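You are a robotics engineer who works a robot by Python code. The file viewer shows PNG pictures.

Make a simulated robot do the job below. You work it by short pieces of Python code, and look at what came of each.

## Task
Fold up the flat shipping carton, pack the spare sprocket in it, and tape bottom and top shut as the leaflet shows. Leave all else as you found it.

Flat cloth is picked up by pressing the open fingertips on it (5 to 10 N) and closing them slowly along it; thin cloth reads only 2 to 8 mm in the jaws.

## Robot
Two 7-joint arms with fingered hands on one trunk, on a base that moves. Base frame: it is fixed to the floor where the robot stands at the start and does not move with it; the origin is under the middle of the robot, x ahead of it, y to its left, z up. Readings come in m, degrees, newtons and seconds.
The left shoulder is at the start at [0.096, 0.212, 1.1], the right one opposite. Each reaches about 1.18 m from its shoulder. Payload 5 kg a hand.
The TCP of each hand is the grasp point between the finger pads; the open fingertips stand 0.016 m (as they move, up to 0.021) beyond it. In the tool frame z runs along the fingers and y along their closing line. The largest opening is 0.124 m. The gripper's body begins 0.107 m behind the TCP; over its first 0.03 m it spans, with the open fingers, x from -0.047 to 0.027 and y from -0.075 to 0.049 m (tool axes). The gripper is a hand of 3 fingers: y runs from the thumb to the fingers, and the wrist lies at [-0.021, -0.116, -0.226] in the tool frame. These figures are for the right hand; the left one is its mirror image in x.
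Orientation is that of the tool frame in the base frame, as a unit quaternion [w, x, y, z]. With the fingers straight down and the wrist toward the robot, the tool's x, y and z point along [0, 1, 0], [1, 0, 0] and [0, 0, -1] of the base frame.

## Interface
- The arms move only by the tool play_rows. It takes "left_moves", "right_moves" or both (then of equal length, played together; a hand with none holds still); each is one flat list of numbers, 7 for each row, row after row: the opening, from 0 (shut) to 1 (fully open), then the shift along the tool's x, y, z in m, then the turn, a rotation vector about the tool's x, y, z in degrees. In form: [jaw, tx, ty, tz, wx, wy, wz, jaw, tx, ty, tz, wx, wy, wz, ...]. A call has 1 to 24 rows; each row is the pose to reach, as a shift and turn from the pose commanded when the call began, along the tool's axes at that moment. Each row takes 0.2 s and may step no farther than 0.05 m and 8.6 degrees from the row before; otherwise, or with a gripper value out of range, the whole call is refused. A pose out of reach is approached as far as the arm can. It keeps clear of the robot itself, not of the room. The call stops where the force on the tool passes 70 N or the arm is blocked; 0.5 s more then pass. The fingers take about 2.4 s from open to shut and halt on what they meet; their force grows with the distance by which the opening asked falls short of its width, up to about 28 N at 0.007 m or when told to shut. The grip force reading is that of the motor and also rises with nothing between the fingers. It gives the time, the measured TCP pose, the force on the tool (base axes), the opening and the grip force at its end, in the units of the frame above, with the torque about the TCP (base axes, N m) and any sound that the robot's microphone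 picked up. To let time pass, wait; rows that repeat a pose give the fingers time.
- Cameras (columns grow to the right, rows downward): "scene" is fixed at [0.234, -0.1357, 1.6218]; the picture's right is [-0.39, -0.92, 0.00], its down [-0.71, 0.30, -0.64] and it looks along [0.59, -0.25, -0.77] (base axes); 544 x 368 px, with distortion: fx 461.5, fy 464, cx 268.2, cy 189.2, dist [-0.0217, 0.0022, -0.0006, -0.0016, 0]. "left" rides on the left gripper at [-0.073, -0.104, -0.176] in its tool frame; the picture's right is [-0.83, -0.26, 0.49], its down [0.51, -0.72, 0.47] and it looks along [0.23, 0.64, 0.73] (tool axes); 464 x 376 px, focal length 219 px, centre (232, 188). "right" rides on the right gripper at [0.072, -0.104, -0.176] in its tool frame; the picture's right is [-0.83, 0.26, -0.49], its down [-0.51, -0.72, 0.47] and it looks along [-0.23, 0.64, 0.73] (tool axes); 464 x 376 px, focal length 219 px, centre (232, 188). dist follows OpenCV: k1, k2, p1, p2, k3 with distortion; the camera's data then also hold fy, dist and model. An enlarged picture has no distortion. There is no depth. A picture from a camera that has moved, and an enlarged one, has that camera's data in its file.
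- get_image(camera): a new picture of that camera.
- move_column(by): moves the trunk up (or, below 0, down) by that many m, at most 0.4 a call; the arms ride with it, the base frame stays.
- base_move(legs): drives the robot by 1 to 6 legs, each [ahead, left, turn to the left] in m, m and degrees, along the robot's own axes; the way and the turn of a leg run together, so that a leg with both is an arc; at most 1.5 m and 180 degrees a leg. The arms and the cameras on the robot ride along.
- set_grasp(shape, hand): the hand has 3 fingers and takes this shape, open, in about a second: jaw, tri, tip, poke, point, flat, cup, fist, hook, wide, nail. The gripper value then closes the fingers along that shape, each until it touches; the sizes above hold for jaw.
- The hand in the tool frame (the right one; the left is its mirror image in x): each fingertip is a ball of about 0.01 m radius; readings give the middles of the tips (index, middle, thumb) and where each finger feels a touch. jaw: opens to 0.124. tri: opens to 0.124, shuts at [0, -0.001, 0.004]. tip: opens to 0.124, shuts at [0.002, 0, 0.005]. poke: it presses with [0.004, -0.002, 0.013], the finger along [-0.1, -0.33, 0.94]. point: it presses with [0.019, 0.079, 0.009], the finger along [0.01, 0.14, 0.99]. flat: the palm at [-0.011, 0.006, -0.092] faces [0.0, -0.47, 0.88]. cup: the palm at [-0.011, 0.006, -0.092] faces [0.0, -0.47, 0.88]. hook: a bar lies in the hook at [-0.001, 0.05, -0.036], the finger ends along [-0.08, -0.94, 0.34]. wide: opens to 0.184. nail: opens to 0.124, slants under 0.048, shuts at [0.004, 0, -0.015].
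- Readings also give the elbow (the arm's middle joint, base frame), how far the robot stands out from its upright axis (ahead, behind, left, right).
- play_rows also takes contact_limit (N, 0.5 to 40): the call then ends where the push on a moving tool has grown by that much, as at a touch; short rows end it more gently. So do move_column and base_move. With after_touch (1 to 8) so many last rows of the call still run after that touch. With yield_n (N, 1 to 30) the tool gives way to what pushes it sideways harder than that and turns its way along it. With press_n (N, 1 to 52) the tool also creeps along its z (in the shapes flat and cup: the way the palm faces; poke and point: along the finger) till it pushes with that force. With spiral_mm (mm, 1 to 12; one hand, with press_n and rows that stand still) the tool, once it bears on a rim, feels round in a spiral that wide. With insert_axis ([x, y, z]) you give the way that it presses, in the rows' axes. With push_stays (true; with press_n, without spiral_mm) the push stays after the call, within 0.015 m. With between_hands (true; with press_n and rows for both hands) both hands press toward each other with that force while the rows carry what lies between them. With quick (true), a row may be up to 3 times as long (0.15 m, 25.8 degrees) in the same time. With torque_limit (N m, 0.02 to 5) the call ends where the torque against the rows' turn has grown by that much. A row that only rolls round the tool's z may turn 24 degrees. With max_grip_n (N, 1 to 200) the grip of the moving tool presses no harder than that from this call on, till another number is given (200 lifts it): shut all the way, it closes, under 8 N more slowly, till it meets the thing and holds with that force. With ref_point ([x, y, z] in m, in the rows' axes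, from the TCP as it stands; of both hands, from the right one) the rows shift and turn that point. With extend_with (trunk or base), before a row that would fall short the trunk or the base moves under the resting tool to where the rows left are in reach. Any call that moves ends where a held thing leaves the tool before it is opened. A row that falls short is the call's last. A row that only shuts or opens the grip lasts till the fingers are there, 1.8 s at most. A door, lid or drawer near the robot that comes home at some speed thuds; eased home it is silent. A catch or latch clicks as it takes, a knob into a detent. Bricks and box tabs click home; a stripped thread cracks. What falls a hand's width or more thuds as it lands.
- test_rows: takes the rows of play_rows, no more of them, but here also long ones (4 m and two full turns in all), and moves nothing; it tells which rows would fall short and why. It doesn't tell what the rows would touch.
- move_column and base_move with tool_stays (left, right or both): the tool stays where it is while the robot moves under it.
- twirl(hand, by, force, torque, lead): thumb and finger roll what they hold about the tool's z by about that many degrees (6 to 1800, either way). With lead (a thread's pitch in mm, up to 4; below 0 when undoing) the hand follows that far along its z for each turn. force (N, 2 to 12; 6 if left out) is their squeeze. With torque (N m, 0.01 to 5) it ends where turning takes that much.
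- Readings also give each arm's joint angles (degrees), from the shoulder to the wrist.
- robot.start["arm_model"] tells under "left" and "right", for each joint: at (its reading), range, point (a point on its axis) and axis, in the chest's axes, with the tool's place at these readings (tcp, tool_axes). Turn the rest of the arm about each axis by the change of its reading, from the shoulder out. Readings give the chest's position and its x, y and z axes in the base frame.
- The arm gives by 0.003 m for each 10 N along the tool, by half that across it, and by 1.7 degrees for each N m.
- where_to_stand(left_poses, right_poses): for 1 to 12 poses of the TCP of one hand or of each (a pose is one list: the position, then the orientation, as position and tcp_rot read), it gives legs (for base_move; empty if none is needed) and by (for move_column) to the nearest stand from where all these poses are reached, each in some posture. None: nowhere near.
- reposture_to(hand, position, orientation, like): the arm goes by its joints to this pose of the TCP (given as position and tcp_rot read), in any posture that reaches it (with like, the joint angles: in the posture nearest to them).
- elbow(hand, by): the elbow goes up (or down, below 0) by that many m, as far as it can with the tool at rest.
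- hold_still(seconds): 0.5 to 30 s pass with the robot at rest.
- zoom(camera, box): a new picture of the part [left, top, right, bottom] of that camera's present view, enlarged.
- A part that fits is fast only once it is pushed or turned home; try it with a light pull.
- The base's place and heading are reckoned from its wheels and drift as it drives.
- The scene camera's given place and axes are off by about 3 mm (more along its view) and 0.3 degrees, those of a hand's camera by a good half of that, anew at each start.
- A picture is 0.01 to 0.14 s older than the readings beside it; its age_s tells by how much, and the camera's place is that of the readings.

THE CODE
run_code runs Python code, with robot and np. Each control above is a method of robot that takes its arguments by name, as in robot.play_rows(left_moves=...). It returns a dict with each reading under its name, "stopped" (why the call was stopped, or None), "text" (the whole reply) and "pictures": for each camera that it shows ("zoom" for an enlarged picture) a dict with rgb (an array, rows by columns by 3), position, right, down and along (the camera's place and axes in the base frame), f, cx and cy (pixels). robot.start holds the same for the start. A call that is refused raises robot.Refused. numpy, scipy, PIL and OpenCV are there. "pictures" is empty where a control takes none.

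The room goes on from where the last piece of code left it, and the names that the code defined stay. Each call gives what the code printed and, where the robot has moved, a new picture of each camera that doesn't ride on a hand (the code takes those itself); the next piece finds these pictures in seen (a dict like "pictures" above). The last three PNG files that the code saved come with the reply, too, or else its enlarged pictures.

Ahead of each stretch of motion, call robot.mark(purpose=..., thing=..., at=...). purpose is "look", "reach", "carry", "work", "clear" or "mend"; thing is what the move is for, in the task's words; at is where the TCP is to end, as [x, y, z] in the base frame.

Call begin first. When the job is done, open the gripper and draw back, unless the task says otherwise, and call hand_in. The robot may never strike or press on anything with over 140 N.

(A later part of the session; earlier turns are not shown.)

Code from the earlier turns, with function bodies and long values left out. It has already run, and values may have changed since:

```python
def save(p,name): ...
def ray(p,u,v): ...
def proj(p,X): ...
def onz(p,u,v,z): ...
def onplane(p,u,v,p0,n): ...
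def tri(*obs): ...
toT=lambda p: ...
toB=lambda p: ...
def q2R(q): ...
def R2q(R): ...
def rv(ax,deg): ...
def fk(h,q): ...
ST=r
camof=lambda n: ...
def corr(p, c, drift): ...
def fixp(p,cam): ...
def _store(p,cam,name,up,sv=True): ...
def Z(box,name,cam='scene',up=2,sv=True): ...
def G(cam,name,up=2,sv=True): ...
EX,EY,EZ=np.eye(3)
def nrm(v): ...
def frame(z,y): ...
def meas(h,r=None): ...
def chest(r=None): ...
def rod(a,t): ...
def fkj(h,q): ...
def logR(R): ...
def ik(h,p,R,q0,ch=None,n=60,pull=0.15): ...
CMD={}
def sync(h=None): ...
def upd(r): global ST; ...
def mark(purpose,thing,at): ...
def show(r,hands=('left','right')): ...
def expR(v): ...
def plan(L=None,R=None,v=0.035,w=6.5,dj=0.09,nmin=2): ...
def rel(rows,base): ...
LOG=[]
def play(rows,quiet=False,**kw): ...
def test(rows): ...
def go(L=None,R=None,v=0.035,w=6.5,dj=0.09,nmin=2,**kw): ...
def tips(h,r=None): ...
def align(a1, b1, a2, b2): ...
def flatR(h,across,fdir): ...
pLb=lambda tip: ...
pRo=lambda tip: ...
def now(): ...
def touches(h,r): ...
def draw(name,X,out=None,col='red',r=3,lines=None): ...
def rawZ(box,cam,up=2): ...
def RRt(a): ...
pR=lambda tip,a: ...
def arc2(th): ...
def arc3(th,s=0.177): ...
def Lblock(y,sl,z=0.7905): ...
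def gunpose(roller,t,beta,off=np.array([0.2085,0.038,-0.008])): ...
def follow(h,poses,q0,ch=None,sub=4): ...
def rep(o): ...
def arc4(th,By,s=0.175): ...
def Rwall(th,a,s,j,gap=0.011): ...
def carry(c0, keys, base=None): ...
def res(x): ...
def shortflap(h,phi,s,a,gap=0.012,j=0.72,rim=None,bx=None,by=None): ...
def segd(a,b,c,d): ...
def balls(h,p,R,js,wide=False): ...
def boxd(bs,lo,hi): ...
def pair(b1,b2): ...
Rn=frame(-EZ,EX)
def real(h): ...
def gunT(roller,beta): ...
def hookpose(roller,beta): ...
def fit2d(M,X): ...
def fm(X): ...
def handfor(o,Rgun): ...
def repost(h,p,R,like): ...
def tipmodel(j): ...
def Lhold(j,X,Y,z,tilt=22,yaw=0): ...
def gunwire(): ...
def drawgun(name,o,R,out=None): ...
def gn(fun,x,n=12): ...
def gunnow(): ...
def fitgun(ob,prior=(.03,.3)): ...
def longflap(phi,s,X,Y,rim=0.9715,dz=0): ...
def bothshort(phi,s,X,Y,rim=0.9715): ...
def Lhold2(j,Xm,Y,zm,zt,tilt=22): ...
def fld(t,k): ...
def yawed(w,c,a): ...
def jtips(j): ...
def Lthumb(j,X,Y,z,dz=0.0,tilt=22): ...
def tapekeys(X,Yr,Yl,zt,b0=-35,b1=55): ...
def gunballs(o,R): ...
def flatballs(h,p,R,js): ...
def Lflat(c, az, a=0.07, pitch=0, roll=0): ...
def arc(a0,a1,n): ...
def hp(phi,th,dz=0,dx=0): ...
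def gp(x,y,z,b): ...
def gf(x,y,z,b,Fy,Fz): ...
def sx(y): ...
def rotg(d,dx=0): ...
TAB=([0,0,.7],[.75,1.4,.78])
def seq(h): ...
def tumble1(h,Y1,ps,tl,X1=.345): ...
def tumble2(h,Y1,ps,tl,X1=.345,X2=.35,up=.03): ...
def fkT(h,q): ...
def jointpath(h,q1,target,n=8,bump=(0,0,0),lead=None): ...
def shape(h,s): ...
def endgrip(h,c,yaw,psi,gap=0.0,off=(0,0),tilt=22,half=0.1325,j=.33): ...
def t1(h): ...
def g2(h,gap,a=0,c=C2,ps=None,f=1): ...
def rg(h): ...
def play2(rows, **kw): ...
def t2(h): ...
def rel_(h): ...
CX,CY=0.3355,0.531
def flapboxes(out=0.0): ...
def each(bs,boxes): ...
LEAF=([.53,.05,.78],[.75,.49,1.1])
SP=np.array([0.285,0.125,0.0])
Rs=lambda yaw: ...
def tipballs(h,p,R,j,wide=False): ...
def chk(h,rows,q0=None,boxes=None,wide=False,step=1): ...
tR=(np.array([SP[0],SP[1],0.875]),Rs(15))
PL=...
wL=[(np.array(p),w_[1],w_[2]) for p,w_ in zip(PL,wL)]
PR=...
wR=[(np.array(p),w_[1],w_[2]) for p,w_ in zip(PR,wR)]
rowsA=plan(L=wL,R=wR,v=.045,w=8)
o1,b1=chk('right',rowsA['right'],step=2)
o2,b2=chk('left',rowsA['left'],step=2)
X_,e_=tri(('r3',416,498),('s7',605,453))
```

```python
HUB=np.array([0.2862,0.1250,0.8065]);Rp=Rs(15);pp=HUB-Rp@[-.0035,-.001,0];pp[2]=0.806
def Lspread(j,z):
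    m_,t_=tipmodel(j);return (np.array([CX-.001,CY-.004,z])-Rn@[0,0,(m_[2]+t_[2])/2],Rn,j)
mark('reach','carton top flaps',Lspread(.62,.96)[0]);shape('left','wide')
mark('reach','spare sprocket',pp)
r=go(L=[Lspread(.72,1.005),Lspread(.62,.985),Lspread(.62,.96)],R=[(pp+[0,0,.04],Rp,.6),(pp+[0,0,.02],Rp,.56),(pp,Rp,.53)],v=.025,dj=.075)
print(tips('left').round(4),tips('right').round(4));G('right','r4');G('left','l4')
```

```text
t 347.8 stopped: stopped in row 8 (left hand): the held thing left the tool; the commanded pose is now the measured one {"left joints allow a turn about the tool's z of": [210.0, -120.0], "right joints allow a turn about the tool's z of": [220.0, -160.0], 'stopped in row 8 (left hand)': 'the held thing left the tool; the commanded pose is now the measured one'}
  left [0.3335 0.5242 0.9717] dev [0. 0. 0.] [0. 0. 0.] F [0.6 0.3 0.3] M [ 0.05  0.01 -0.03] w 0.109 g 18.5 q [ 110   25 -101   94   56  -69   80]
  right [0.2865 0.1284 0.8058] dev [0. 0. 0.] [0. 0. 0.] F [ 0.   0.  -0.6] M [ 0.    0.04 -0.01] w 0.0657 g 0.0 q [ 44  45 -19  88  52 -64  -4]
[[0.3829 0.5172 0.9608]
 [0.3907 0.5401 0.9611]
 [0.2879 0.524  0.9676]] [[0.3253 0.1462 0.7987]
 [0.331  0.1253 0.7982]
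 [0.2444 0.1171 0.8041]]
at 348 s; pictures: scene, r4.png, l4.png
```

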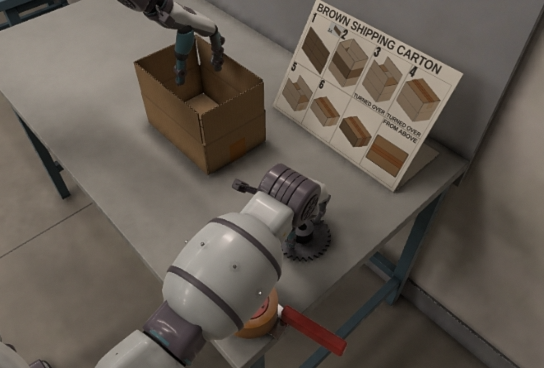

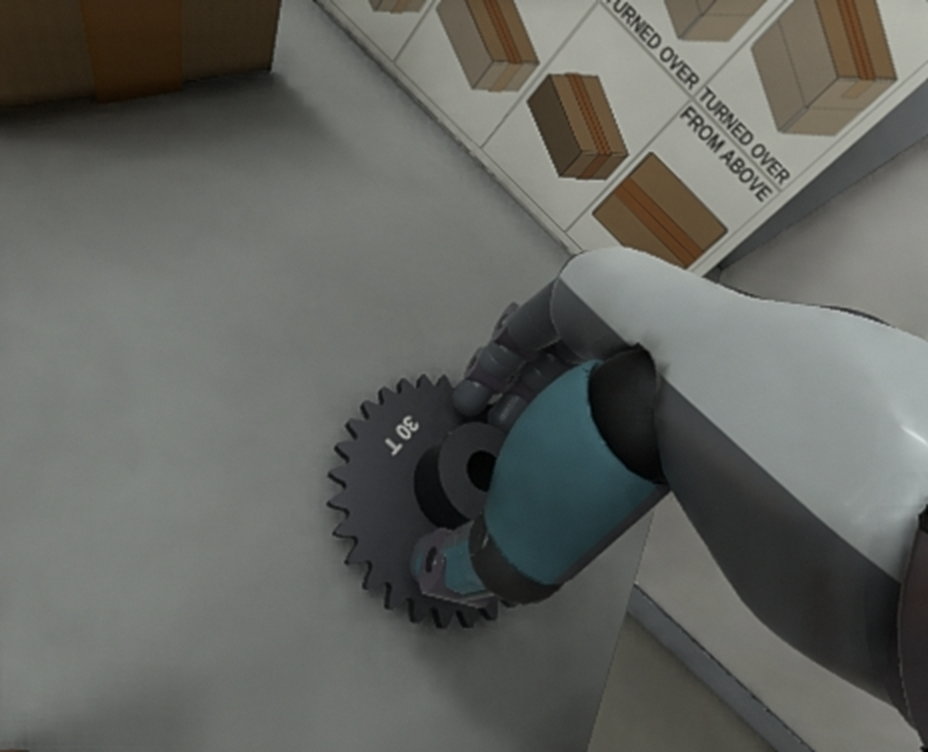

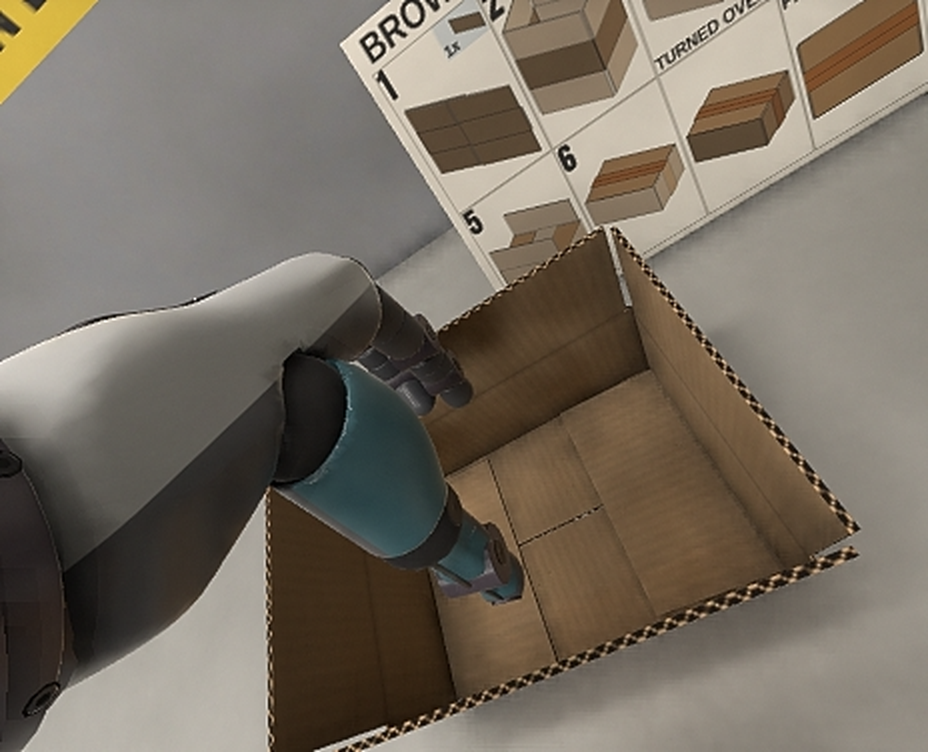

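```python
print(LOG[-1]);print(LOG[-2][:1500]);Z([125,15,285,175],'s9',up=2)
```

```text
time: 347.8
left_position: [1.1275, -0.3373, 0.9717]
left_tcp_rot: [-0.033, 0.985, 0.17, -0.01]
left_wrist_force: [0.5, -0.5, 0.3]
left_moment: [0.03, -0.04, -0.03]
left_width: 0.109
left_gripper_force: 18.5
left_shape: wide
left_fingertips: [[-0.0069, 0.0501, 0.0076], [0.016, 0.0578, 0.0065], [-0.0002, -0.0452, 0.0072]]
left_joint angles: [110.5, 25.0, -101.4, 94.2, 55.6, -69.4, 80.2]
left_elbow: [1.4305, 0.0686, 1.2942]
right_position: [0.7389, -0.4258, 0.8058]
right_tcp_rot: [-0.026, 0.954, 0.298, -0.008]
right_wrist_force: [0.0, 0.0, -0.6]
right_moment: [0.04, 0.01, -0.01]
right_width: 0.0657
right_gripper_force: 0.0
right_shape: jaw
right_fingertips: [[0.007, 0.0424, 0.0048], [-0.0146, 0.0425, 0.0053], [0.0, -0.0434, 0.0041]]
right_joint angles: [43.9, 45.4, -19.0, 88.3, 51.6, -64.1, -4.5]
right_elbow: [0.4611, 0.0387, 1.0006]
left joints allow a turn about the tool's z of: [210.0, -120.0]
right joints allow a turn about the tool's z of: [220.0, -160.0]
trunk travel left (down, up): [-0.493, 0.071]
robot x, y, heading: [0.9087, 0.4238, -71.6]
stands out: [0.885, 0.26, 0.465, 0.633]
chest position: [0.9184, 0.3869, 1.3105]
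chest axes: [[0.2953, -0.8867, -0.3558], [0.9488, 0.3159, 0.0002], [0.1122, -0.3376, 0.9346]]
stopped in row 8 (left hand): the held thing left the tool; the commanded pose is now the measured one
time: 345.0
left_position: [1.1442, -0.3332, 1.021]
left_tcp_rot: [0.0, 0.985, 0.172, 0.002]
left_wrist_force: [0.7, -0.9, 0.1]
left_moment: [0.04, -0.01, 0.02]
left_width: 0.1766
left_gripper_force: 0.0
left_shape: wide
left_fingertips: [[-0.009, 0.0994, -0.0181], [0.0156, 0.0989, -0.016], [-0.0002, -0.1013, -0.0173]]
left_joint angles: [113.5, 27.5, -100.9, 98.0, 54.2, -71.3, 81.0]
left_elbow: [1.4432, 0.0815, 1.3223]
right_position: [0.7349, -0.426, 0.8761]
right_tcp_rot: [-0.026, 0.954, 0.298, -0.008]
right_wrist_force: [0.5, 0.1, -0.7]
right_moment: [0.01, 0.02, -0.03]
right_width: 0.0758
right_gripper_force: 0.1
right_shape: jaw
right_fingertips: [[0.0075, 0.0468, 0.0052], [-0.0155, 0.0465, 0.0053], [-0.0001, -0.0493, 0.0037]]
right_joint angles: [46.7, 47.8, -17.8, 92.3, 53.7, -69.9, -2.3]
right_elbow: [0.4522, 0.0269, 1.0207]
trunk travel left (down, up): [-0.492, 0.072]
robot x, y, heading: [0.9087, 0.4239, -71.6]
stands out: [0.909, 0.26, 0.483, 0.649]
chest position: [0.9186, 0.3903, 1.311]
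chest axes: [[0.2958, -0.8882, -0.3516], [0.9488, 0.316, 0.0], [0.1111, -0.3336, 0.9362]]
at 348 s; pictures: s9.png
```

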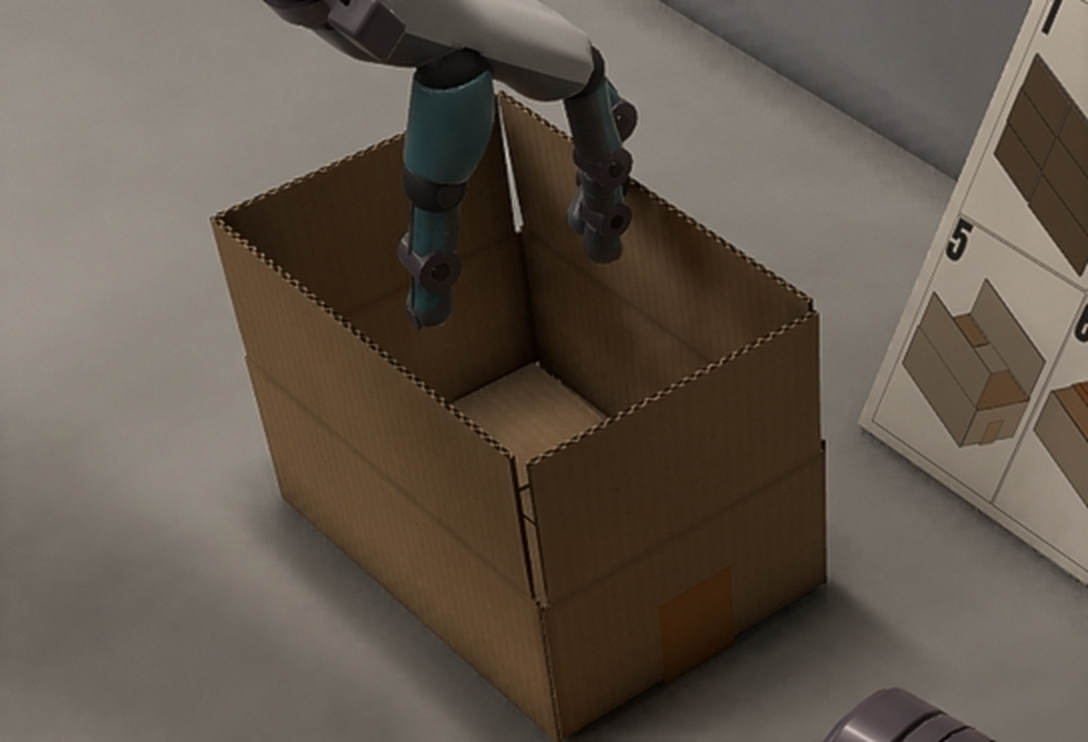

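```python
print([onz('s9',u,v,.78).round(4) for u,v in ((558,740),(826,580),(283,497))],np.degrees(logR(meas('left')[1]@Rn.T)))
mark('work','carton top flaps',Lspread(1,.958)[0])
js_=[.66,.72,.78,.84,.9,.95,1,1,1,1];jr=[.46,.39,.32,.25,.18,.1,0,0,0,0]
p0_,R0_=CMD['left']
rows={'left':[(Lspread(j,.959)[0]*f+p0_*(1-f),expR(f*logR(Rn@R0_.T))@R0_,j) for j,f in zip(js_,[.5,1]+[1]*8)],'right':[(pp,Rp,j) for j in jr]}
r=play(rows);print(tips('left').round(4),tips('right').round(4),touches('left',r),touches('right',r));Z([125,15,285,175],'s10',up=2);G('right','r5');G('left','l5')
```

```text
[array([0.2441, 0.4066, 0.78  ]), array([0.4292, 0.4005, 0.78  ]), array([0.2431, 0.6677, 0.78  ])] [-0.4856  3.9215 -0.0157]
t 351.1 stopped: None {'left_mean force': [-0.02, 0.03, -0.26], 'right_mean force': [0.21, 0.01, 0.61], 'right_touch': [[0.0065, 0.0165, 0.0049], [-0.0123, 0.0183, 0.0046], [-0.0004, -0.0266, 0.0021]], "left joints allow a turn about the tool's z of": [210.0, -120.0], "right joints allow a turn about the tool's z of": [220.0, -160.0]}
  left [0.3362 0.5274 0.9434] dev [1.7 0.4 2.7] [ 0.1 -1.2 -0. ] F [-0.3  0.3 -0.2] M [-0.01 -0.01 -0.02] w 0.1839 g 0.0 q [ 108   25 -104   96   47  -68   85]
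  right [0.2846 0.1285 0.807 ] dev [-1.7 -0.2  1. ] [ 0.1 -0.   0.1] F [3.7 0.2 2.2] M [-0.02  0.05 -0.01] w 0.0366 g 25.0 q [ 44  45 -19  88  52 -64  -4]
[[0.4371 0.5201 0.9654]
 [0.4372 0.5437 0.9643]
 [0.2323 0.5273 0.9613]] [[0.3039 0.1439 0.8003]
 [0.3112 0.12   0.8015]
 [0.2505 0.1196 0.8063]] [] [[0.2986, 0.139, 0.8013], [0.3052, 0.1213, 0.8014], [0.2589, 0.1211, 0.8063]]
at 351 s; pictures: scene, s10.png, r5.png, l5.png
```

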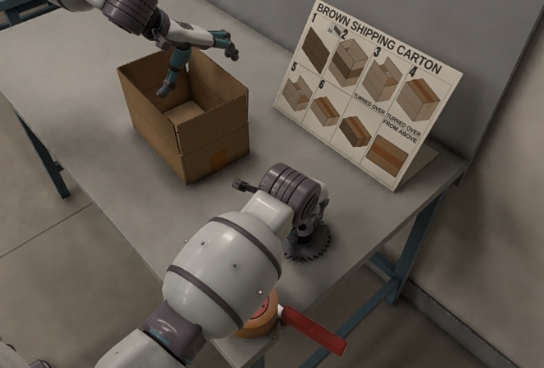

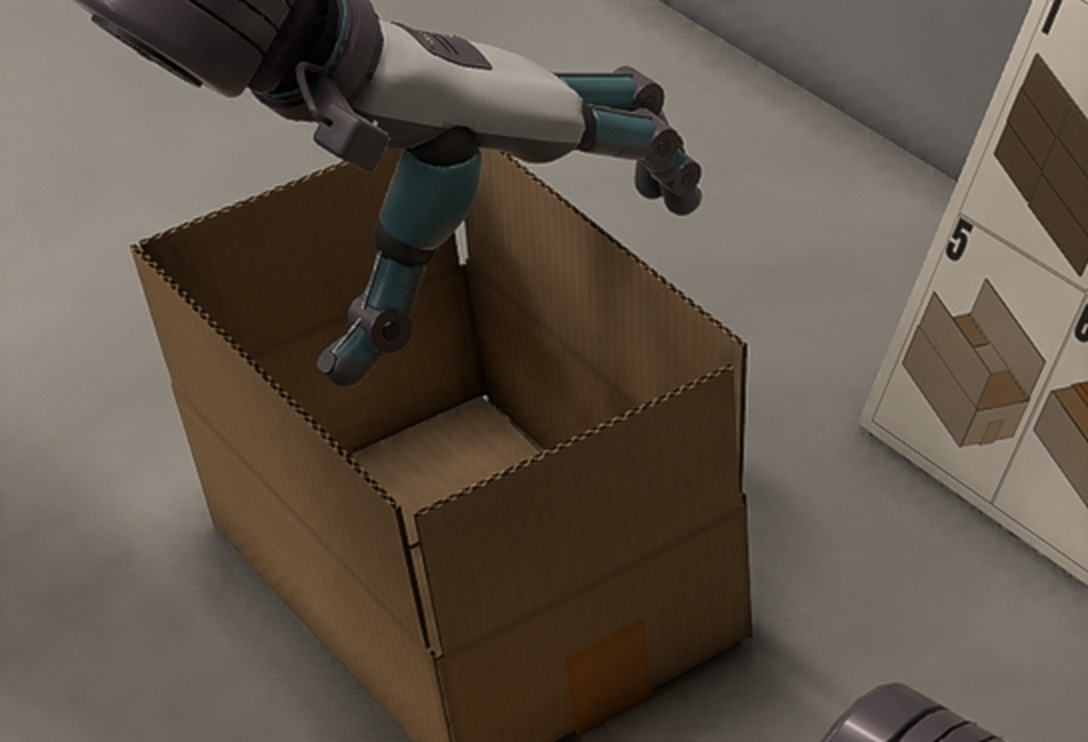

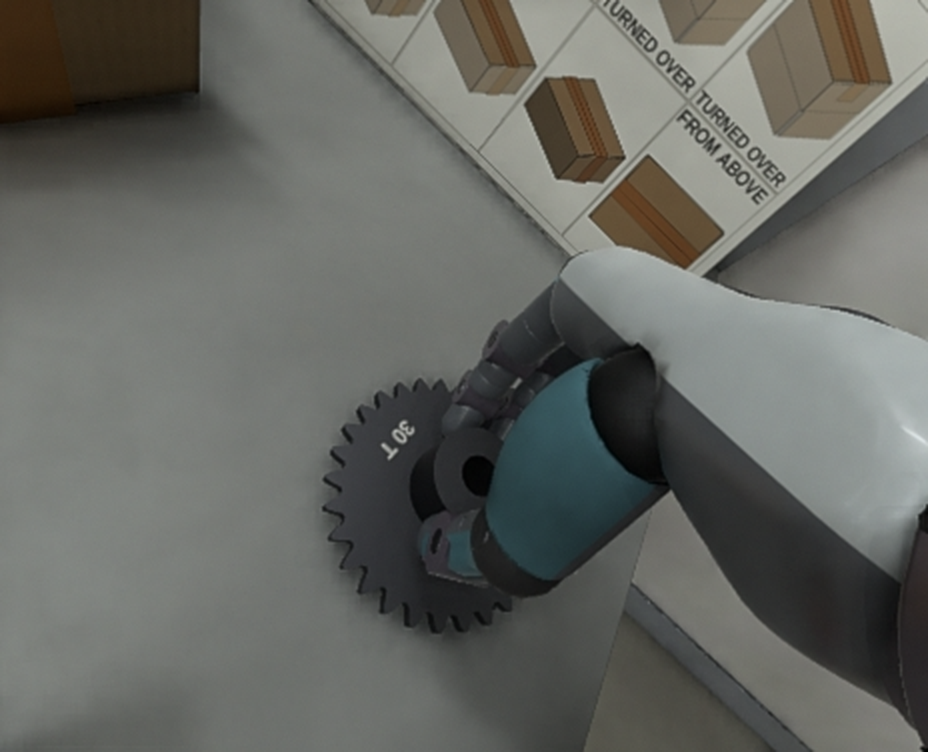

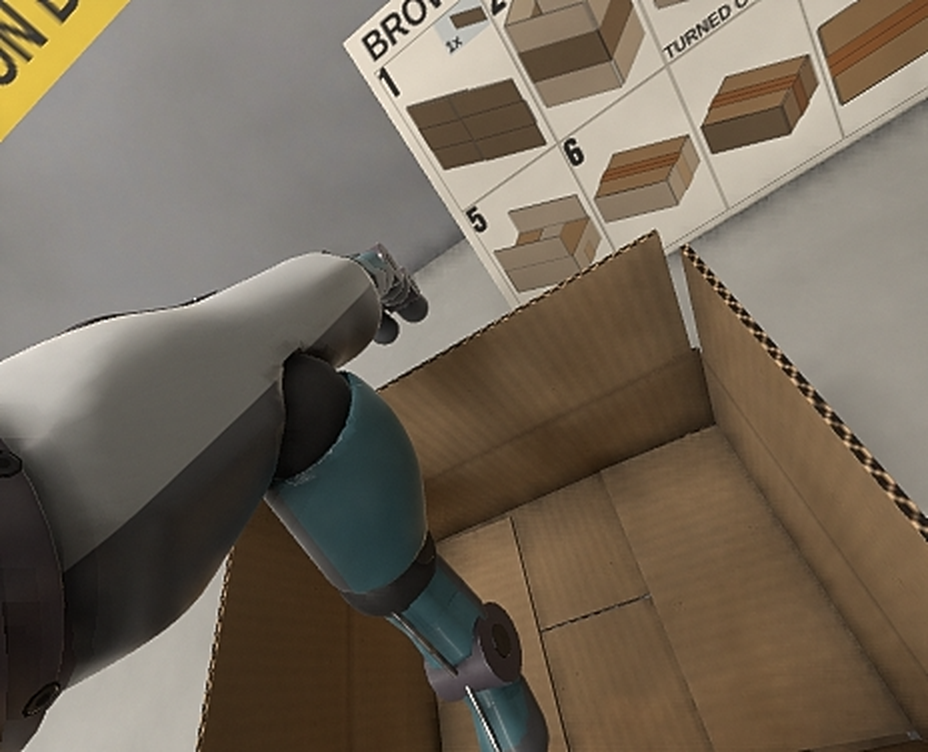

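```python
Z([110,35,270,195],'s11',up=2)
print([onz('s10',u,v,.78).round(4) for u,v in ((750,636),(214,526))])
print('far flap top right',tri(('s10',745,343),('l5',656,232)),'short top far',tri(('s10',731,368),('l5',684,248)),'rim',tri(('s10',744,495),('l5',698,349)))
print('near flap tops',onz('s10',133,245,.972),onz('s10',397,508,.972),'short near',onz('s10',417,514,.969),'rim',onz('s10',436,655,.88),onz('s10',172,384,.88))
print('floor',onz('l5',542,631,.786),onz('l5',650,597,.786),onz('l5',715,426,.786),onz('l5',913,737,.786))
print(LOG[-1][:900])
```

```text
[array([0.3688, 0.3961, 0.78  ]), array([0.2   , 0.6735, 0.78  ])]
far flap top right (array([0.3758, 0.397 , 0.9743]), array([0., 0.])) short top far (array([0.363 , 0.3923, 0.9694]), array([0.0005, 0.0005])) rim (array([0.3681, 0.3938, 0.8846]), array([0.0004, 0.0004]))
near flap tops [0.2016 0.6716 0.972 ] [0.1857 0.4158 0.972 ] short near [0.1915 0.4095 0.969 ] rim [0.1872 0.4114 0.88  ] [0.2019 0.6767 0.88  ]
floor [0.2881 0.5713 0.786 ] [0.2821 0.4928 0.786 ] [0.3648 0.3956 0.786 ] [0.1893 0.4122 0.786 ]
time: 351.1
left_position: [1.1314, -0.3388, 0.9434]
left_tcp_rot: [0.01, 0.985, 0.17, 0.003]
left_wrist_force: [0.2, 0.4, -0.2]
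left_mean force: [-0.02, 0.03, -0.26]
left_moment: [-0.01, 0.01, -0.02]
left_width: 0.1839
left_gripper_force: 0.0
left_shape: wide
left_fingertips: [[-0.0072, 0.1013, -0.0199], [0.0164, 0.1014, -0.0188], [-0.0001, -0.1035, -0.0201]]
left_joint angles: [108.1, 25.1, -103.7, 95.6, 46.8, -68.0, 85.2]
left_elbow: [1.4317, 0.0676, 1.2769]
right_position: [0.7383, -0.424, 0.807]
right_tcp_rot: [-0.025, 0.954, 0.298, -0.007]
right_wrist_force: [1.4, -3.4, 2.2]
right_mean force: [0.21, 0.01, 0.61]
right_moment: [0.04, 0.04, -0.01]
right_width: 0.0366
right_gripper_force: 25.0
right_shape: jaw
right_fingertips: [[0.0098, 0.023, 0.0055], [-0.0151, 0.0237, 0.0043], [0.0003, -0.0351, 0.0025]]
right_touch: [[0.0065, 0.0165, 0.0049], [-0.0123, 0.0183, 0.0046], [-0.0004, -0.
at 351 s; pictures: s11.png
```

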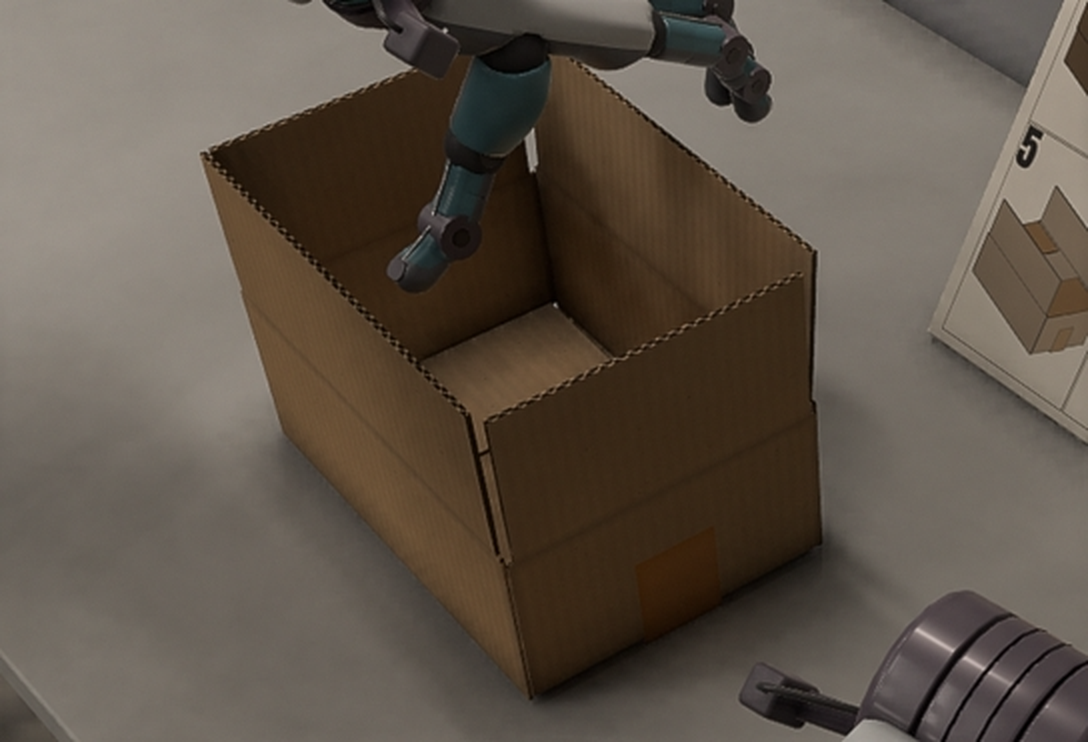

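```python
CX,CY,CA=0.2851,0.5325,-4.0
BOX=([CX-.105,CY-.142,.78],[CX+.112,CY+.142,.975])
def Y_(w): return yawed(w,(CX,CY),CA)
def SF(h,phi,s,a,gap=.012,j=.72): return Y_(shortflap(h,phi,s,a,gap,j,rim=.8815,bx=CX,by=CY))
T3=np.array(touches('right',r))[:,:2];A_=2*(T3[1:]-T3[0]);c_=np.linalg.solve(A_,(T3[1:]**2).sum(1)-(T3[0]**2).sum());print(c_,np.linalg.norm(T3-c_,axis=1))
pm,Rm=meas('right');HO=Rm.T@(np.r_[c_,pm[2]]-pm);print(HO)
def SPw(x,y,z,yaw): R_=Rs(yaw);p_=np.array([x,y,z])-R_@HO;p_[2]=z;return (p_,R_,0.0)
wR=[SPw(c_[0],c_[1],.84,15),SPw(.283,.15,.905,17),SPw(.284,.225,.985,23),SPw(.285,.32,1.028,32),SPw(.285,.43,1.035,41),SPw(.285,.512,1.022,47),SPw(CX,CY,.985,48),SPw(CX,CY,.95,48)]
tL=SF('left',0,.062,45,gap=.05,j=.48)[:2];tL=(tL[0]+[0,0.01,0.02],tL[1]);print(tL[0])
qL=ik('left',*tL,[90,30,-80,55,110,-70,0])[0];print(qL)
jp=jointpath('left',qL,tL,8,lead=[1.2]*7)
PL=[(.336,.53,.985),(.335,.555,1.025),(.33,.61,1.045),(.322,.675,1.045),(.314,.725,1.025),(.306,.748,.985),(.302,.752,.955),tL[0]]
wL=[(np.array(p),w_[1],j) for p,w_,j in zip(PL,jp,[1,1,.9,.8,.7,.6,.52,.48])]
rowsB=plan(L=wL,R=wR,v=.04,w=7.5);print(len(rowsB['left']))
o1,b1=chk('right',rowsB['right'],step=2,boxes=dict(box=BOX,leaf=LEAF));o2,b2=chk('left',rowsB['left'],step=2,wide=True,boxes=dict(box=BOX,tab=TAB));print([round(float(pair(a,b)),3) for a,b in zip(b1,b2)]);r=test(rowsB)
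```

```text
[0.282  0.1227] [0.0232 0.0232 0.0232]
[-0.0049 -0.0039  0.0002]
[0.297  0.7559 0.9389]
[ 60.0049  32.6205 -25.2     64.5923 122.301  -88.1701 -85.0634]
22
[0.286 0.129 0.812] [ 48.  51. -29.  89.  56. -59.   0.] e0.000 m55 elb1.04 box 195 leaf 177
[0.285 0.137 0.87 ] [ 52.  55. -31.  93.  59. -62.   3.] e0.000 m51 elb1.07 box 201 leaf 178
[0.286 0.181 0.939] [ 60.  56. -36.  98.  62. -67.   6.] e0.000 m46 elb1.10 box 171 leaf 178
[0.286 0.241 0.992] [ 69.  56. -43. 102.  65. -70.   9.] e0.000 m42 elb1.13 box 114 leaf 179
[0.286 0.315 1.026] [ 78.  53. -51. 103.  68. -71.  10.] e0.000 m40 elb1.15 box 66 leaf 180
[0.285 0.397 1.034] [ 84.  48. -60. 104.  69. -70.  11.] e0.000 m40 elb1.17 box 42 leaf 183
[0.284 0.472 1.033] [ 89.  42. -66. 103.  70. -69.  12.] e0.000 m41 elb1.18 box 41 leaf 186
[0.284 0.521 1.02 ] [ 91.  38. -70. 101.  70. -66.  11.] e0.000 m43 elb1.18 box 28 leaf 194
[0.284 0.537 0.994] [ 90.  37. -72. 100.  69. -64.  11.] e0.000 m44 elb1.18 box 2 leaf 198
[0.284 0.539 0.97 ] [ 89.  37. -73.  99.  67. -62.  11.] e0.000 m44 elb1.17 box -11 leaf 199
[0.284 0.539 0.952] [ 88.  37. -73.  99.  66. -61.  11.] e0.000 m45 elb1.16 box -19 leaf 199
[0.284 0.539 0.95 ] [ 87.  37. -73.  99.  66. -61.  11.] e0.000 m45 elb1.15 box -22 leaf 199
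[0.335 0.527 0.951] [ 98.  26. -88.  95.  44. -76.  74.] e0.000 m39 elb1.21 box -19 tab 174
[0.336 0.539 1.007] [103.  26. -86.  90.  61. -76.  57.] e0.000 m38 elb1.25 box 29 tab 214
[0.334 0.574 1.036] [105.  29. -85.  86.  74. -76.  40.] e0.000 m39 elb1.27 box 40 tab 228
[0.329 0.617 1.045] [105.  32. -83.  83.  85. -76.  24.] e0.000 m38 elb1.27 box 33 tab 225
[0.323 0.669 1.045] [103.  36. -80.  80.  95. -77.   6.] e0.000 m37 elb1.25 box 26 tab 221
[0.317 0.71  1.035] [ 98.  39. -75.  76. 104. -79. -12.] e0.000 m36 elb1.23 box 21 tab 216
[0.311 0.736 1.012] [ 92.  40. -69.  72. 111. -80. -29.] e0.000 m34 elb1.19 box 8 tab 203
[0.305 0.749 0.982] [ 84.  40. -60.  68. 117. -83. -46.] e0.000 m32 elb1.15 box 3 tab 179
[0.303 0.751 0.96 ] [ 76.  39. -50.  66. 120. -84. -60.] e0.000 m30 elb1.10 box 9 tab 144
[0.3   0.754 0.947] [ 68.  37. -38.  65. 122. -85. -73.] e0.000 m29 elb1.06 box 17 tab 121
[0.297 0.756 0.94 ] [ 61.  34. -28.  65. 123. -87. -84.] e0.000 m27 elb1.02 box 25 tab 108
[0.297 0.756 0.939] [ 60.  32. -25.  65. 122. -88. -85.] e0.000 m26 elb1.01 box 26 tab 106
[0.275, 0.293, 0.293, 0.28, 0.242, 0.191, 0.141, 0.109, 0.097, 0.1, 0.106, 0.107]
test 22 rows: every row is in reach
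left fingertips at the last pose, as now bent (base frame): [[1.276, -0.231, 1.028], [1.281, -0.255, 1.028], [1.418, -0.203, 0.884]]
right fingertips at the last pose, as now bent (base frame): [[1.148, -0.285, 0.946], [1.139, -0.308, 0.947], [1.091, -0.271, 0.951]]
at 351 s; pictures: scene
```

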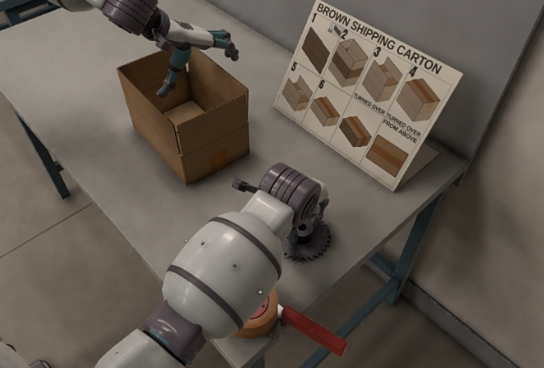

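```python
mark('carry','spare sprocket',SPw(CX,CY,.813,48)[0])
r=go(L=wL[:1],R=wR[:1],v=.02)
print(touches('right',r));G('right','r6')
```

```text
t 353.1 stopped: None {'right_touch': [[0.0057, 0.017, 0.0049], [-0.0116, 0.0176, 0.0049], [0.0004, -0.0268, 0.0028]], "left joints allow a turn about the tool's z of": [160.0, -140.0], "right joints allow a turn about the tool's z of": [100.0, -170.0]}
  left [0.3352 0.5304 0.9897] dev [-0.8  0.4  4.7] [ 0.1 -1.1 -0. ] F [ 0.5 -0.5  1. ] M [ 0.01 -0.01  0.01] w 0.1839 g 0.0 q [ 112   25 -102   93   60  -68   72]
  right [0.2819 0.1282 0.8407] dev [-2.7 -0.3  0.7] [ 0.2 -0.   0.1] F [ 0.4  0.1 -9.5] M [ 0.02 -0.01  0.  ] w 0.0323 g 27.9 q [ 45  47 -18  91  52 -67  -3]
[[0.2966, 0.138, 0.835], [0.3017, 0.1215, 0.8349], [0.2558, 0.1215, 0.8393]]
at 353 s; pictures: scene, r6.png
```

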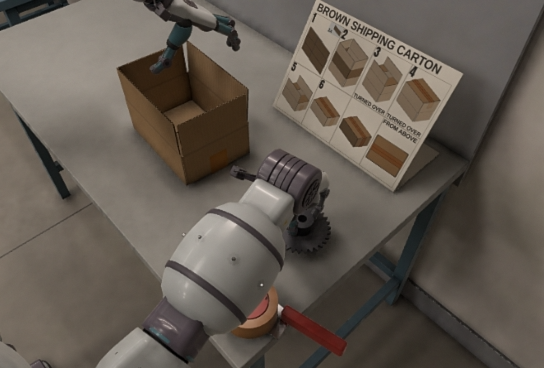

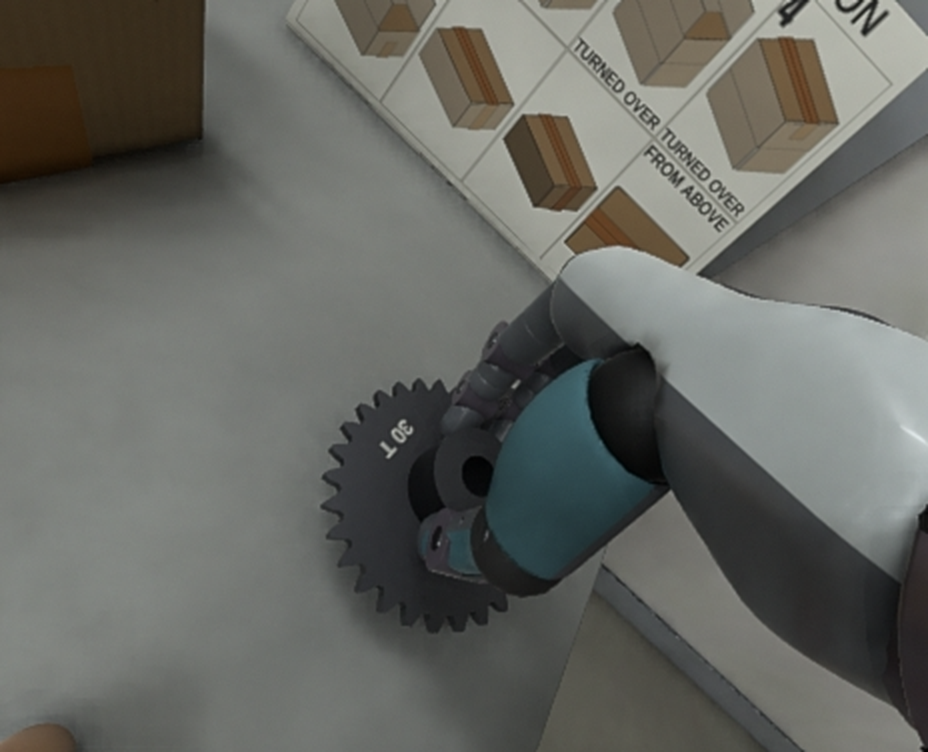

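```python
PL2=[(.335,.56,1.028),(.33,.62,1.05),(.322,.69,1.05),(.314,.745,1.028),(.306,.772,.987),(.302,.773,.955),tL[0]+[0,.012,0]]
wL2=[(np.array(p),w_[1],w_[2]) for p,w_ in zip(PL2,wL[1:])]
r=go(L=wL2,R=wR[1:],v=.04,w=7.5)
print(touches('right',r),toT(ST['right_elbow']));G('right','r7');G('left','l7');G('scene','s12')
```

```text
t 358.4 stopped: None {'right_touch': [[0.0055, 0.0177, 0.0047], [-0.0133, 0.0193, 0.0053], [-0.0003, -0.0263, 0.0028]], "left joints allow a turn about the tool's z of": [90.0, -80.0], "right joints allow a turn about the tool's z of": [80.0, -170.0]}
  left [0.2966 0.7692 0.9423] dev [-0.4  1.3  3.4] [ 0.1 -1.1  0.1] F [-0.2  0.1 -0.2] M [-0.01 -0.02  0.01] w 0.0872 g 0.0 q [ 70  43 -51  65 144 -79 -95]
  right [0.284  0.5385 0.9522] dev [-0.1 -0.2  2.2] [ 0.1  0.  -0.2] F [  0.9   0.4 -10.2] M [0.04 0.01 0.  ] w 0.032 g 28.2 q [ 65  24 -40  99  50 -83  -3]
[[0.2916, 0.5551, 0.9466], [0.3066, 0.5437, 0.9459], [0.2665, 0.5188, 0.9508]] [-0.0771  0.1817  1.0062]
at 358 s; pictures: scene, r7.png, l7.png, s12.png
```

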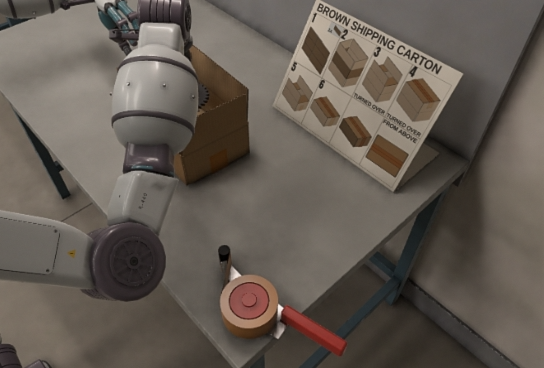

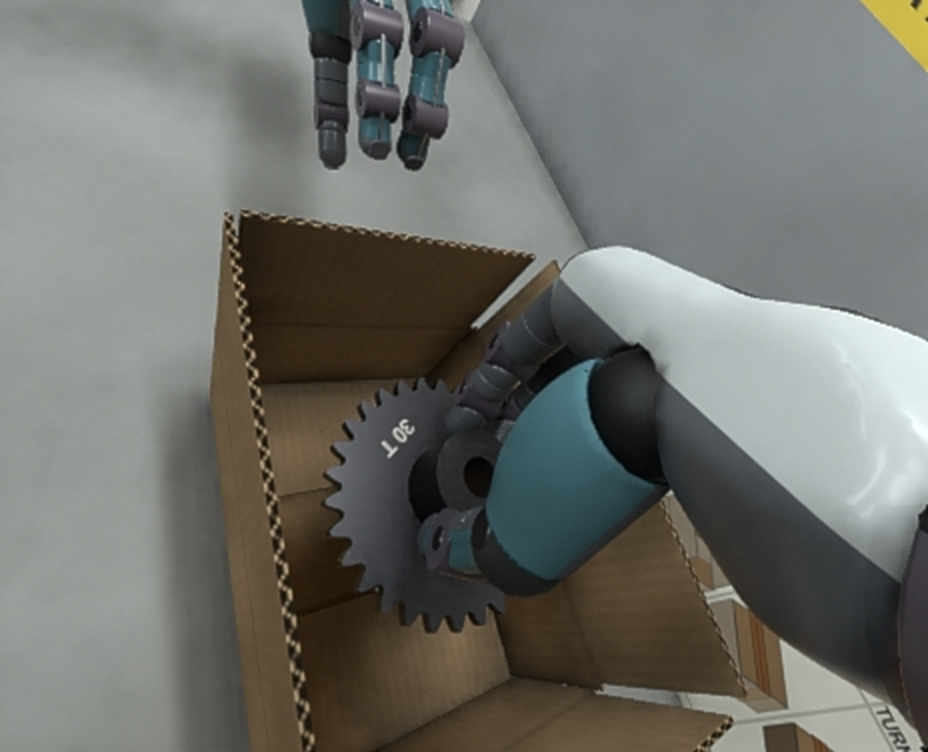

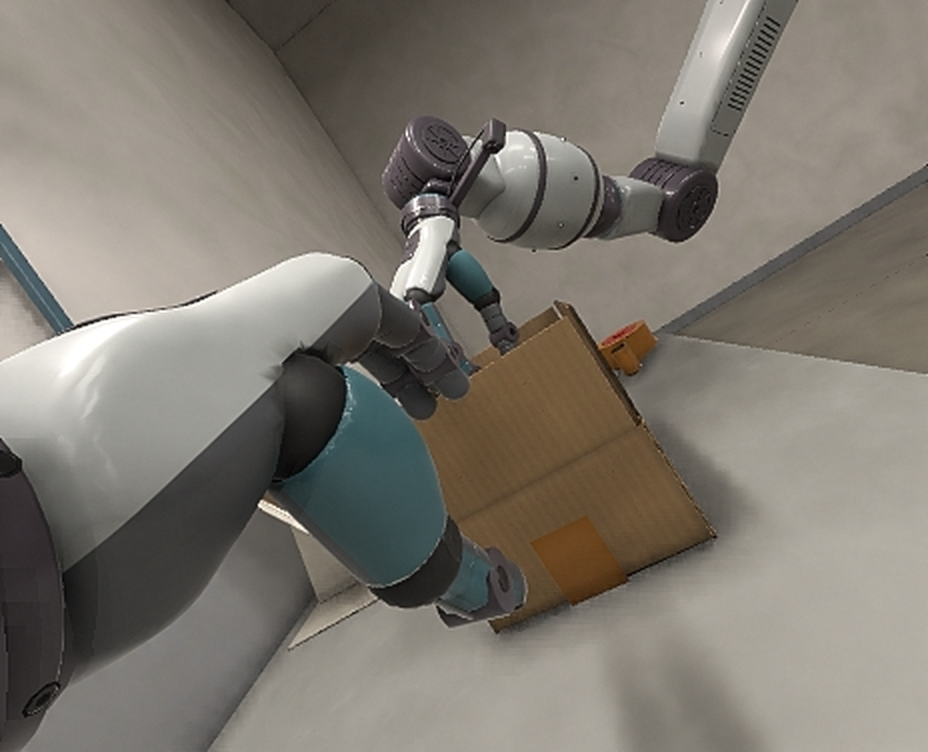

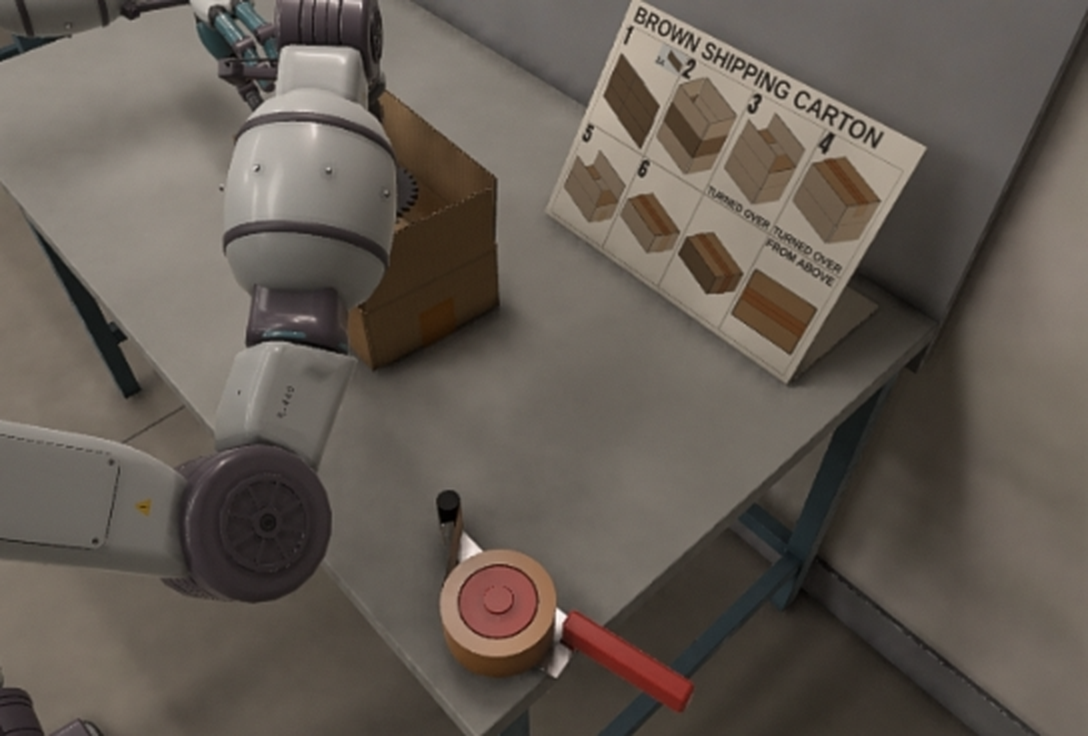

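```python
a_=onz('l7',716,537,.78);b_=onz('l7',497,632,.78);print(a_,b_,np.degrees(np.arctan2(*(b_-a_)[[1,0]])))
print('left short top near',tri(('r7',243,211),('l7',566,307)),'far',onz('r7',535,256,.969),'far flap tops',onz('r7',556,262,.974),onz('r7',745,694,.974),'right short far',onz('r7',731,719,.969))
print('rim',onplane('l7',641,421,a_,rv(EZ,-4)@EY))
Qc=rv(EZ,-CA)
def loc(bs): return [(Qc@(c-[CX,CY,0])+[CX,CY,0],r_) for c,r_ in bs]
q=np.array(ST['right_joint angles'])
for z in (.92,.88,.85,.83,.812):
    w_=SPw(CX,CY,z,48);q,e,m,js=ik('right',w_[0],w_[1],q,pull=0);d=each(loc(balls('right',w_[0],w_[1],js)),flapboxes())
    print(z,q.round(0),js[3].round(3),(d[6:13]*1000).round().astype(int),(d[13:]*1000).round().astype(int))
```

```text
[0.2034 0.6653 0.78  ] [0.3892 0.6477 0.78  ] -5.389757439656129
left short top near (array([0.206 , 0.6665, 0.9754]), array([0.0002, 0.0002])) far [0.3797 0.6549 0.969 ] far flap tops [0.3903 0.6466 0.974 ] [0.3736 0.3969 0.974 ] right short far [0.3629 0.3911 0.969 ]
rim [0.2042 0.6652 0.8802]
0.92 [ 63.  24. -40.  98.  49. -80.  -4.] [-0.087  0.182  0.994] [283 220 134  81  68 103 119] [ 91  63  40  40 106  40  44]
0.88 [ 61.  24. -41.  96.  48. -77.  -6.] [-0.1    0.183  0.98 ] [292 224 131  69  42  67  80] [59 46 34 34 67 40 44]
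0.85 [ 59.  23. -42.  94.  47. -74.  -7.] [-0.109  0.185  0.971] [298 228 130  62  25  40  52] [39 43 34 34 39 40 44]
0.83 [ 58.  23. -42.  93.  46. -72.  -8.] [-0.115  0.187  0.965] [301 230 130  58  14  22  33] [30 43 34 34 21 40 44]
0.812 [ 57.  23. -43.  91.  46. -71.  -9.] [-0.119  0.188  0.96 ] [304 232 131  56   7   6  17] [27 43 34 34  8 40 44]
at 358 s; pictures: none, as the robot has not moved
```

```python
CX,CY,CA=0.2851,0.528,-4.5
r=go(R=[SPw(CX+.002,CY+.003,.838,50)],v=.03)
print(toT(ST['right_elbow']));Z([170,60,350,240],'l8',cam='left',up=2);G('right','r8')
q=np.array(ST['right_joint angles']);Qc=rv(EZ,-CA)
for z in (.838,.813):
    w_=SPw(CX+.002,CY+.003,z,50);q,e,m,js=ik('right',w_[0],w_[1],q,pull=0);d=each(loc(balls('right',w_[0],w_[1],js)),flapboxes())
    print(z,q.round(0),js[3].round(3),(d[6:13]*1000).round().astype(int),(d[13:]*1000).round().astype(int))
```

```text
t 360.1 stopped: None {'right_touch': [[0.0058, 0.0165, 0.0052], [-0.0124, 0.0189, 0.0067], [0.0, -0.0271, 0.0031]], "right joints allow a turn about the tool's z of": [140.0, -170.0]}
  right [0.2835 0.5372 0.8392] dev [-2.4  0.1  1.2] [ 0.1  0.1 -0.1] F [ 0.6 -0.3 -9.7] M [0.05 0.01 0.  ] w 0.032 g 27.9 q [ 59  23 -42  93  48 -73 -10]
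[-0.1129  0.1849  0.9686]
0.838 [ 59.  23. -42.  92.  48. -73. -10.] [-0.11   0.185  0.97 ] [296 225 126  55  15  29  43] [37 41 34 38 27 40 47]
0.813 [ 58.  23. -43.  91.  48. -71. -11.] [-0.117  0.188  0.963] [299 227 126  52   3   7  21] [31 41 34 38  6 40 47]
at 360 s; pictures: scene, l8.png, r8.png
```

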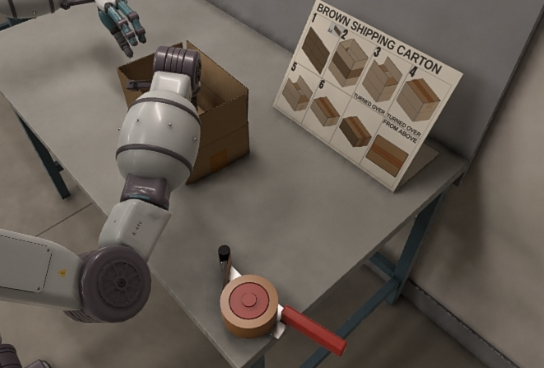

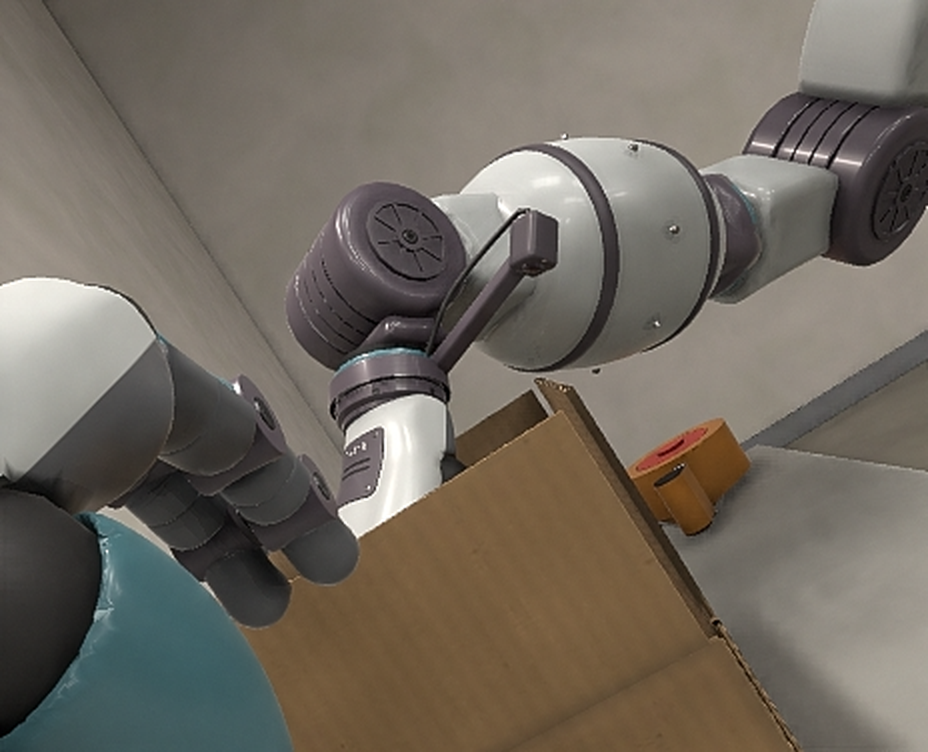

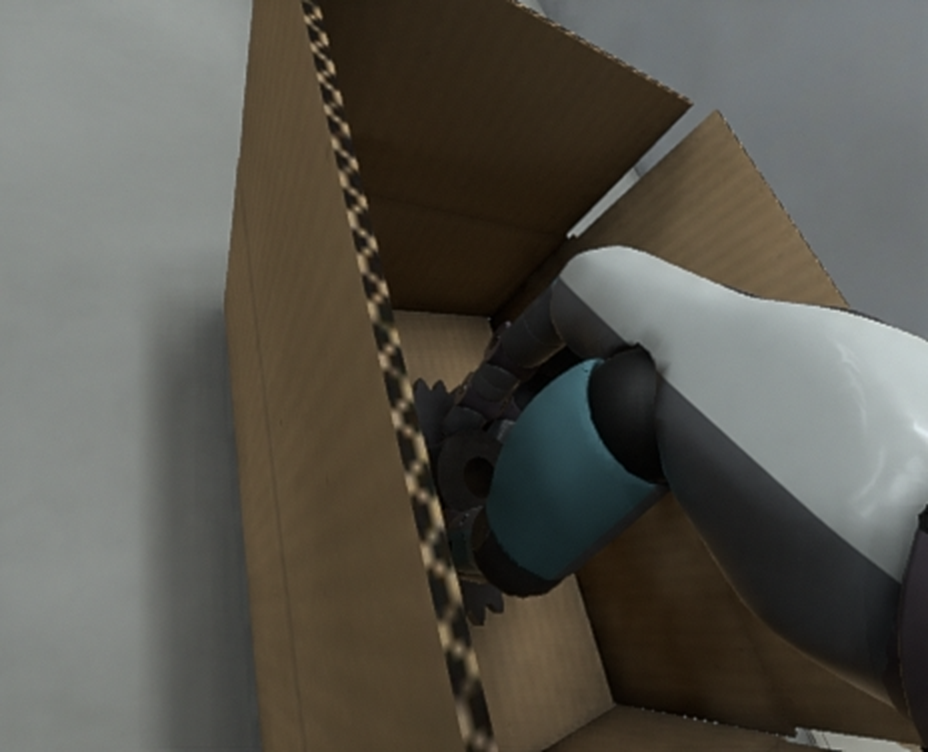

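```python
r=upd(robot.elbow(hand='right',by=0.05));show(r,['right']);print(toT(ST['right_elbow']))
r=go(R=[SPw(CX+.003,CY,.82,50),SPw(CX+.003,CY,.806,50)],v=.006,contact_limit=7)
print(toT(ST['right_elbow']),touches('right',r));Z([170,60,350,240],'l9',cam='left',up=2);G('right','r9')
```

```text
t 361.0 stopped: None {'right_touch': [[0.0049, 0.0172, 0.0051], [-0.0128, 0.0189, 0.0062], [0.0003, -0.0274, 0.0025]]}
  right [0.2832 0.5375 0.8387] dev [-2.7  0.4  0.7] [-0.1  0.2 -0.1] F [ -0.7   0.6 -10. ] M [0.06 0.04 0.03] w 0.0321 g 27.6 q [ 67  30 -55  93  54 -65  -3]
[-0.0885  0.141   1.0197]
t 363.1 stopped: stopped in row 7 (right hand): the force on the tool changed by as much as was asked; the commanded pose now lies on the row's line, as far along as the tool got {'right_touch': [[0.0056, 0.0167, 0.0044], [-0.0123, 0.0196, 0.0059], [-0.002, -0.0285, 0.0032]], "right joints allow a turn about the tool's z of": [140.0, -160.0], 'stopped in row 7 (right hand)': "the force on the tool changed by as much as was asked; the commanded pose now lies on the row's line, as far along as the tool got"}
  right [0.2848 0.5333 0.8171] dev [0. 0. 0.] [0. 0. 0.] F [ 0.1 -0.5 -4.5] M [ 0.03 -0.15 -0.02] w 0.0316 g 27.5 q [ 65  29 -55  91  54 -63  -4]
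[-0.0926  0.1481  1.0132] [[0.2912, 0.5494, 0.8119], [0.3067, 0.54, 0.8103], [0.2678, 0.5101, 0.8153]]
at 363 s; pictures: scene, l9.png, r9.png
```

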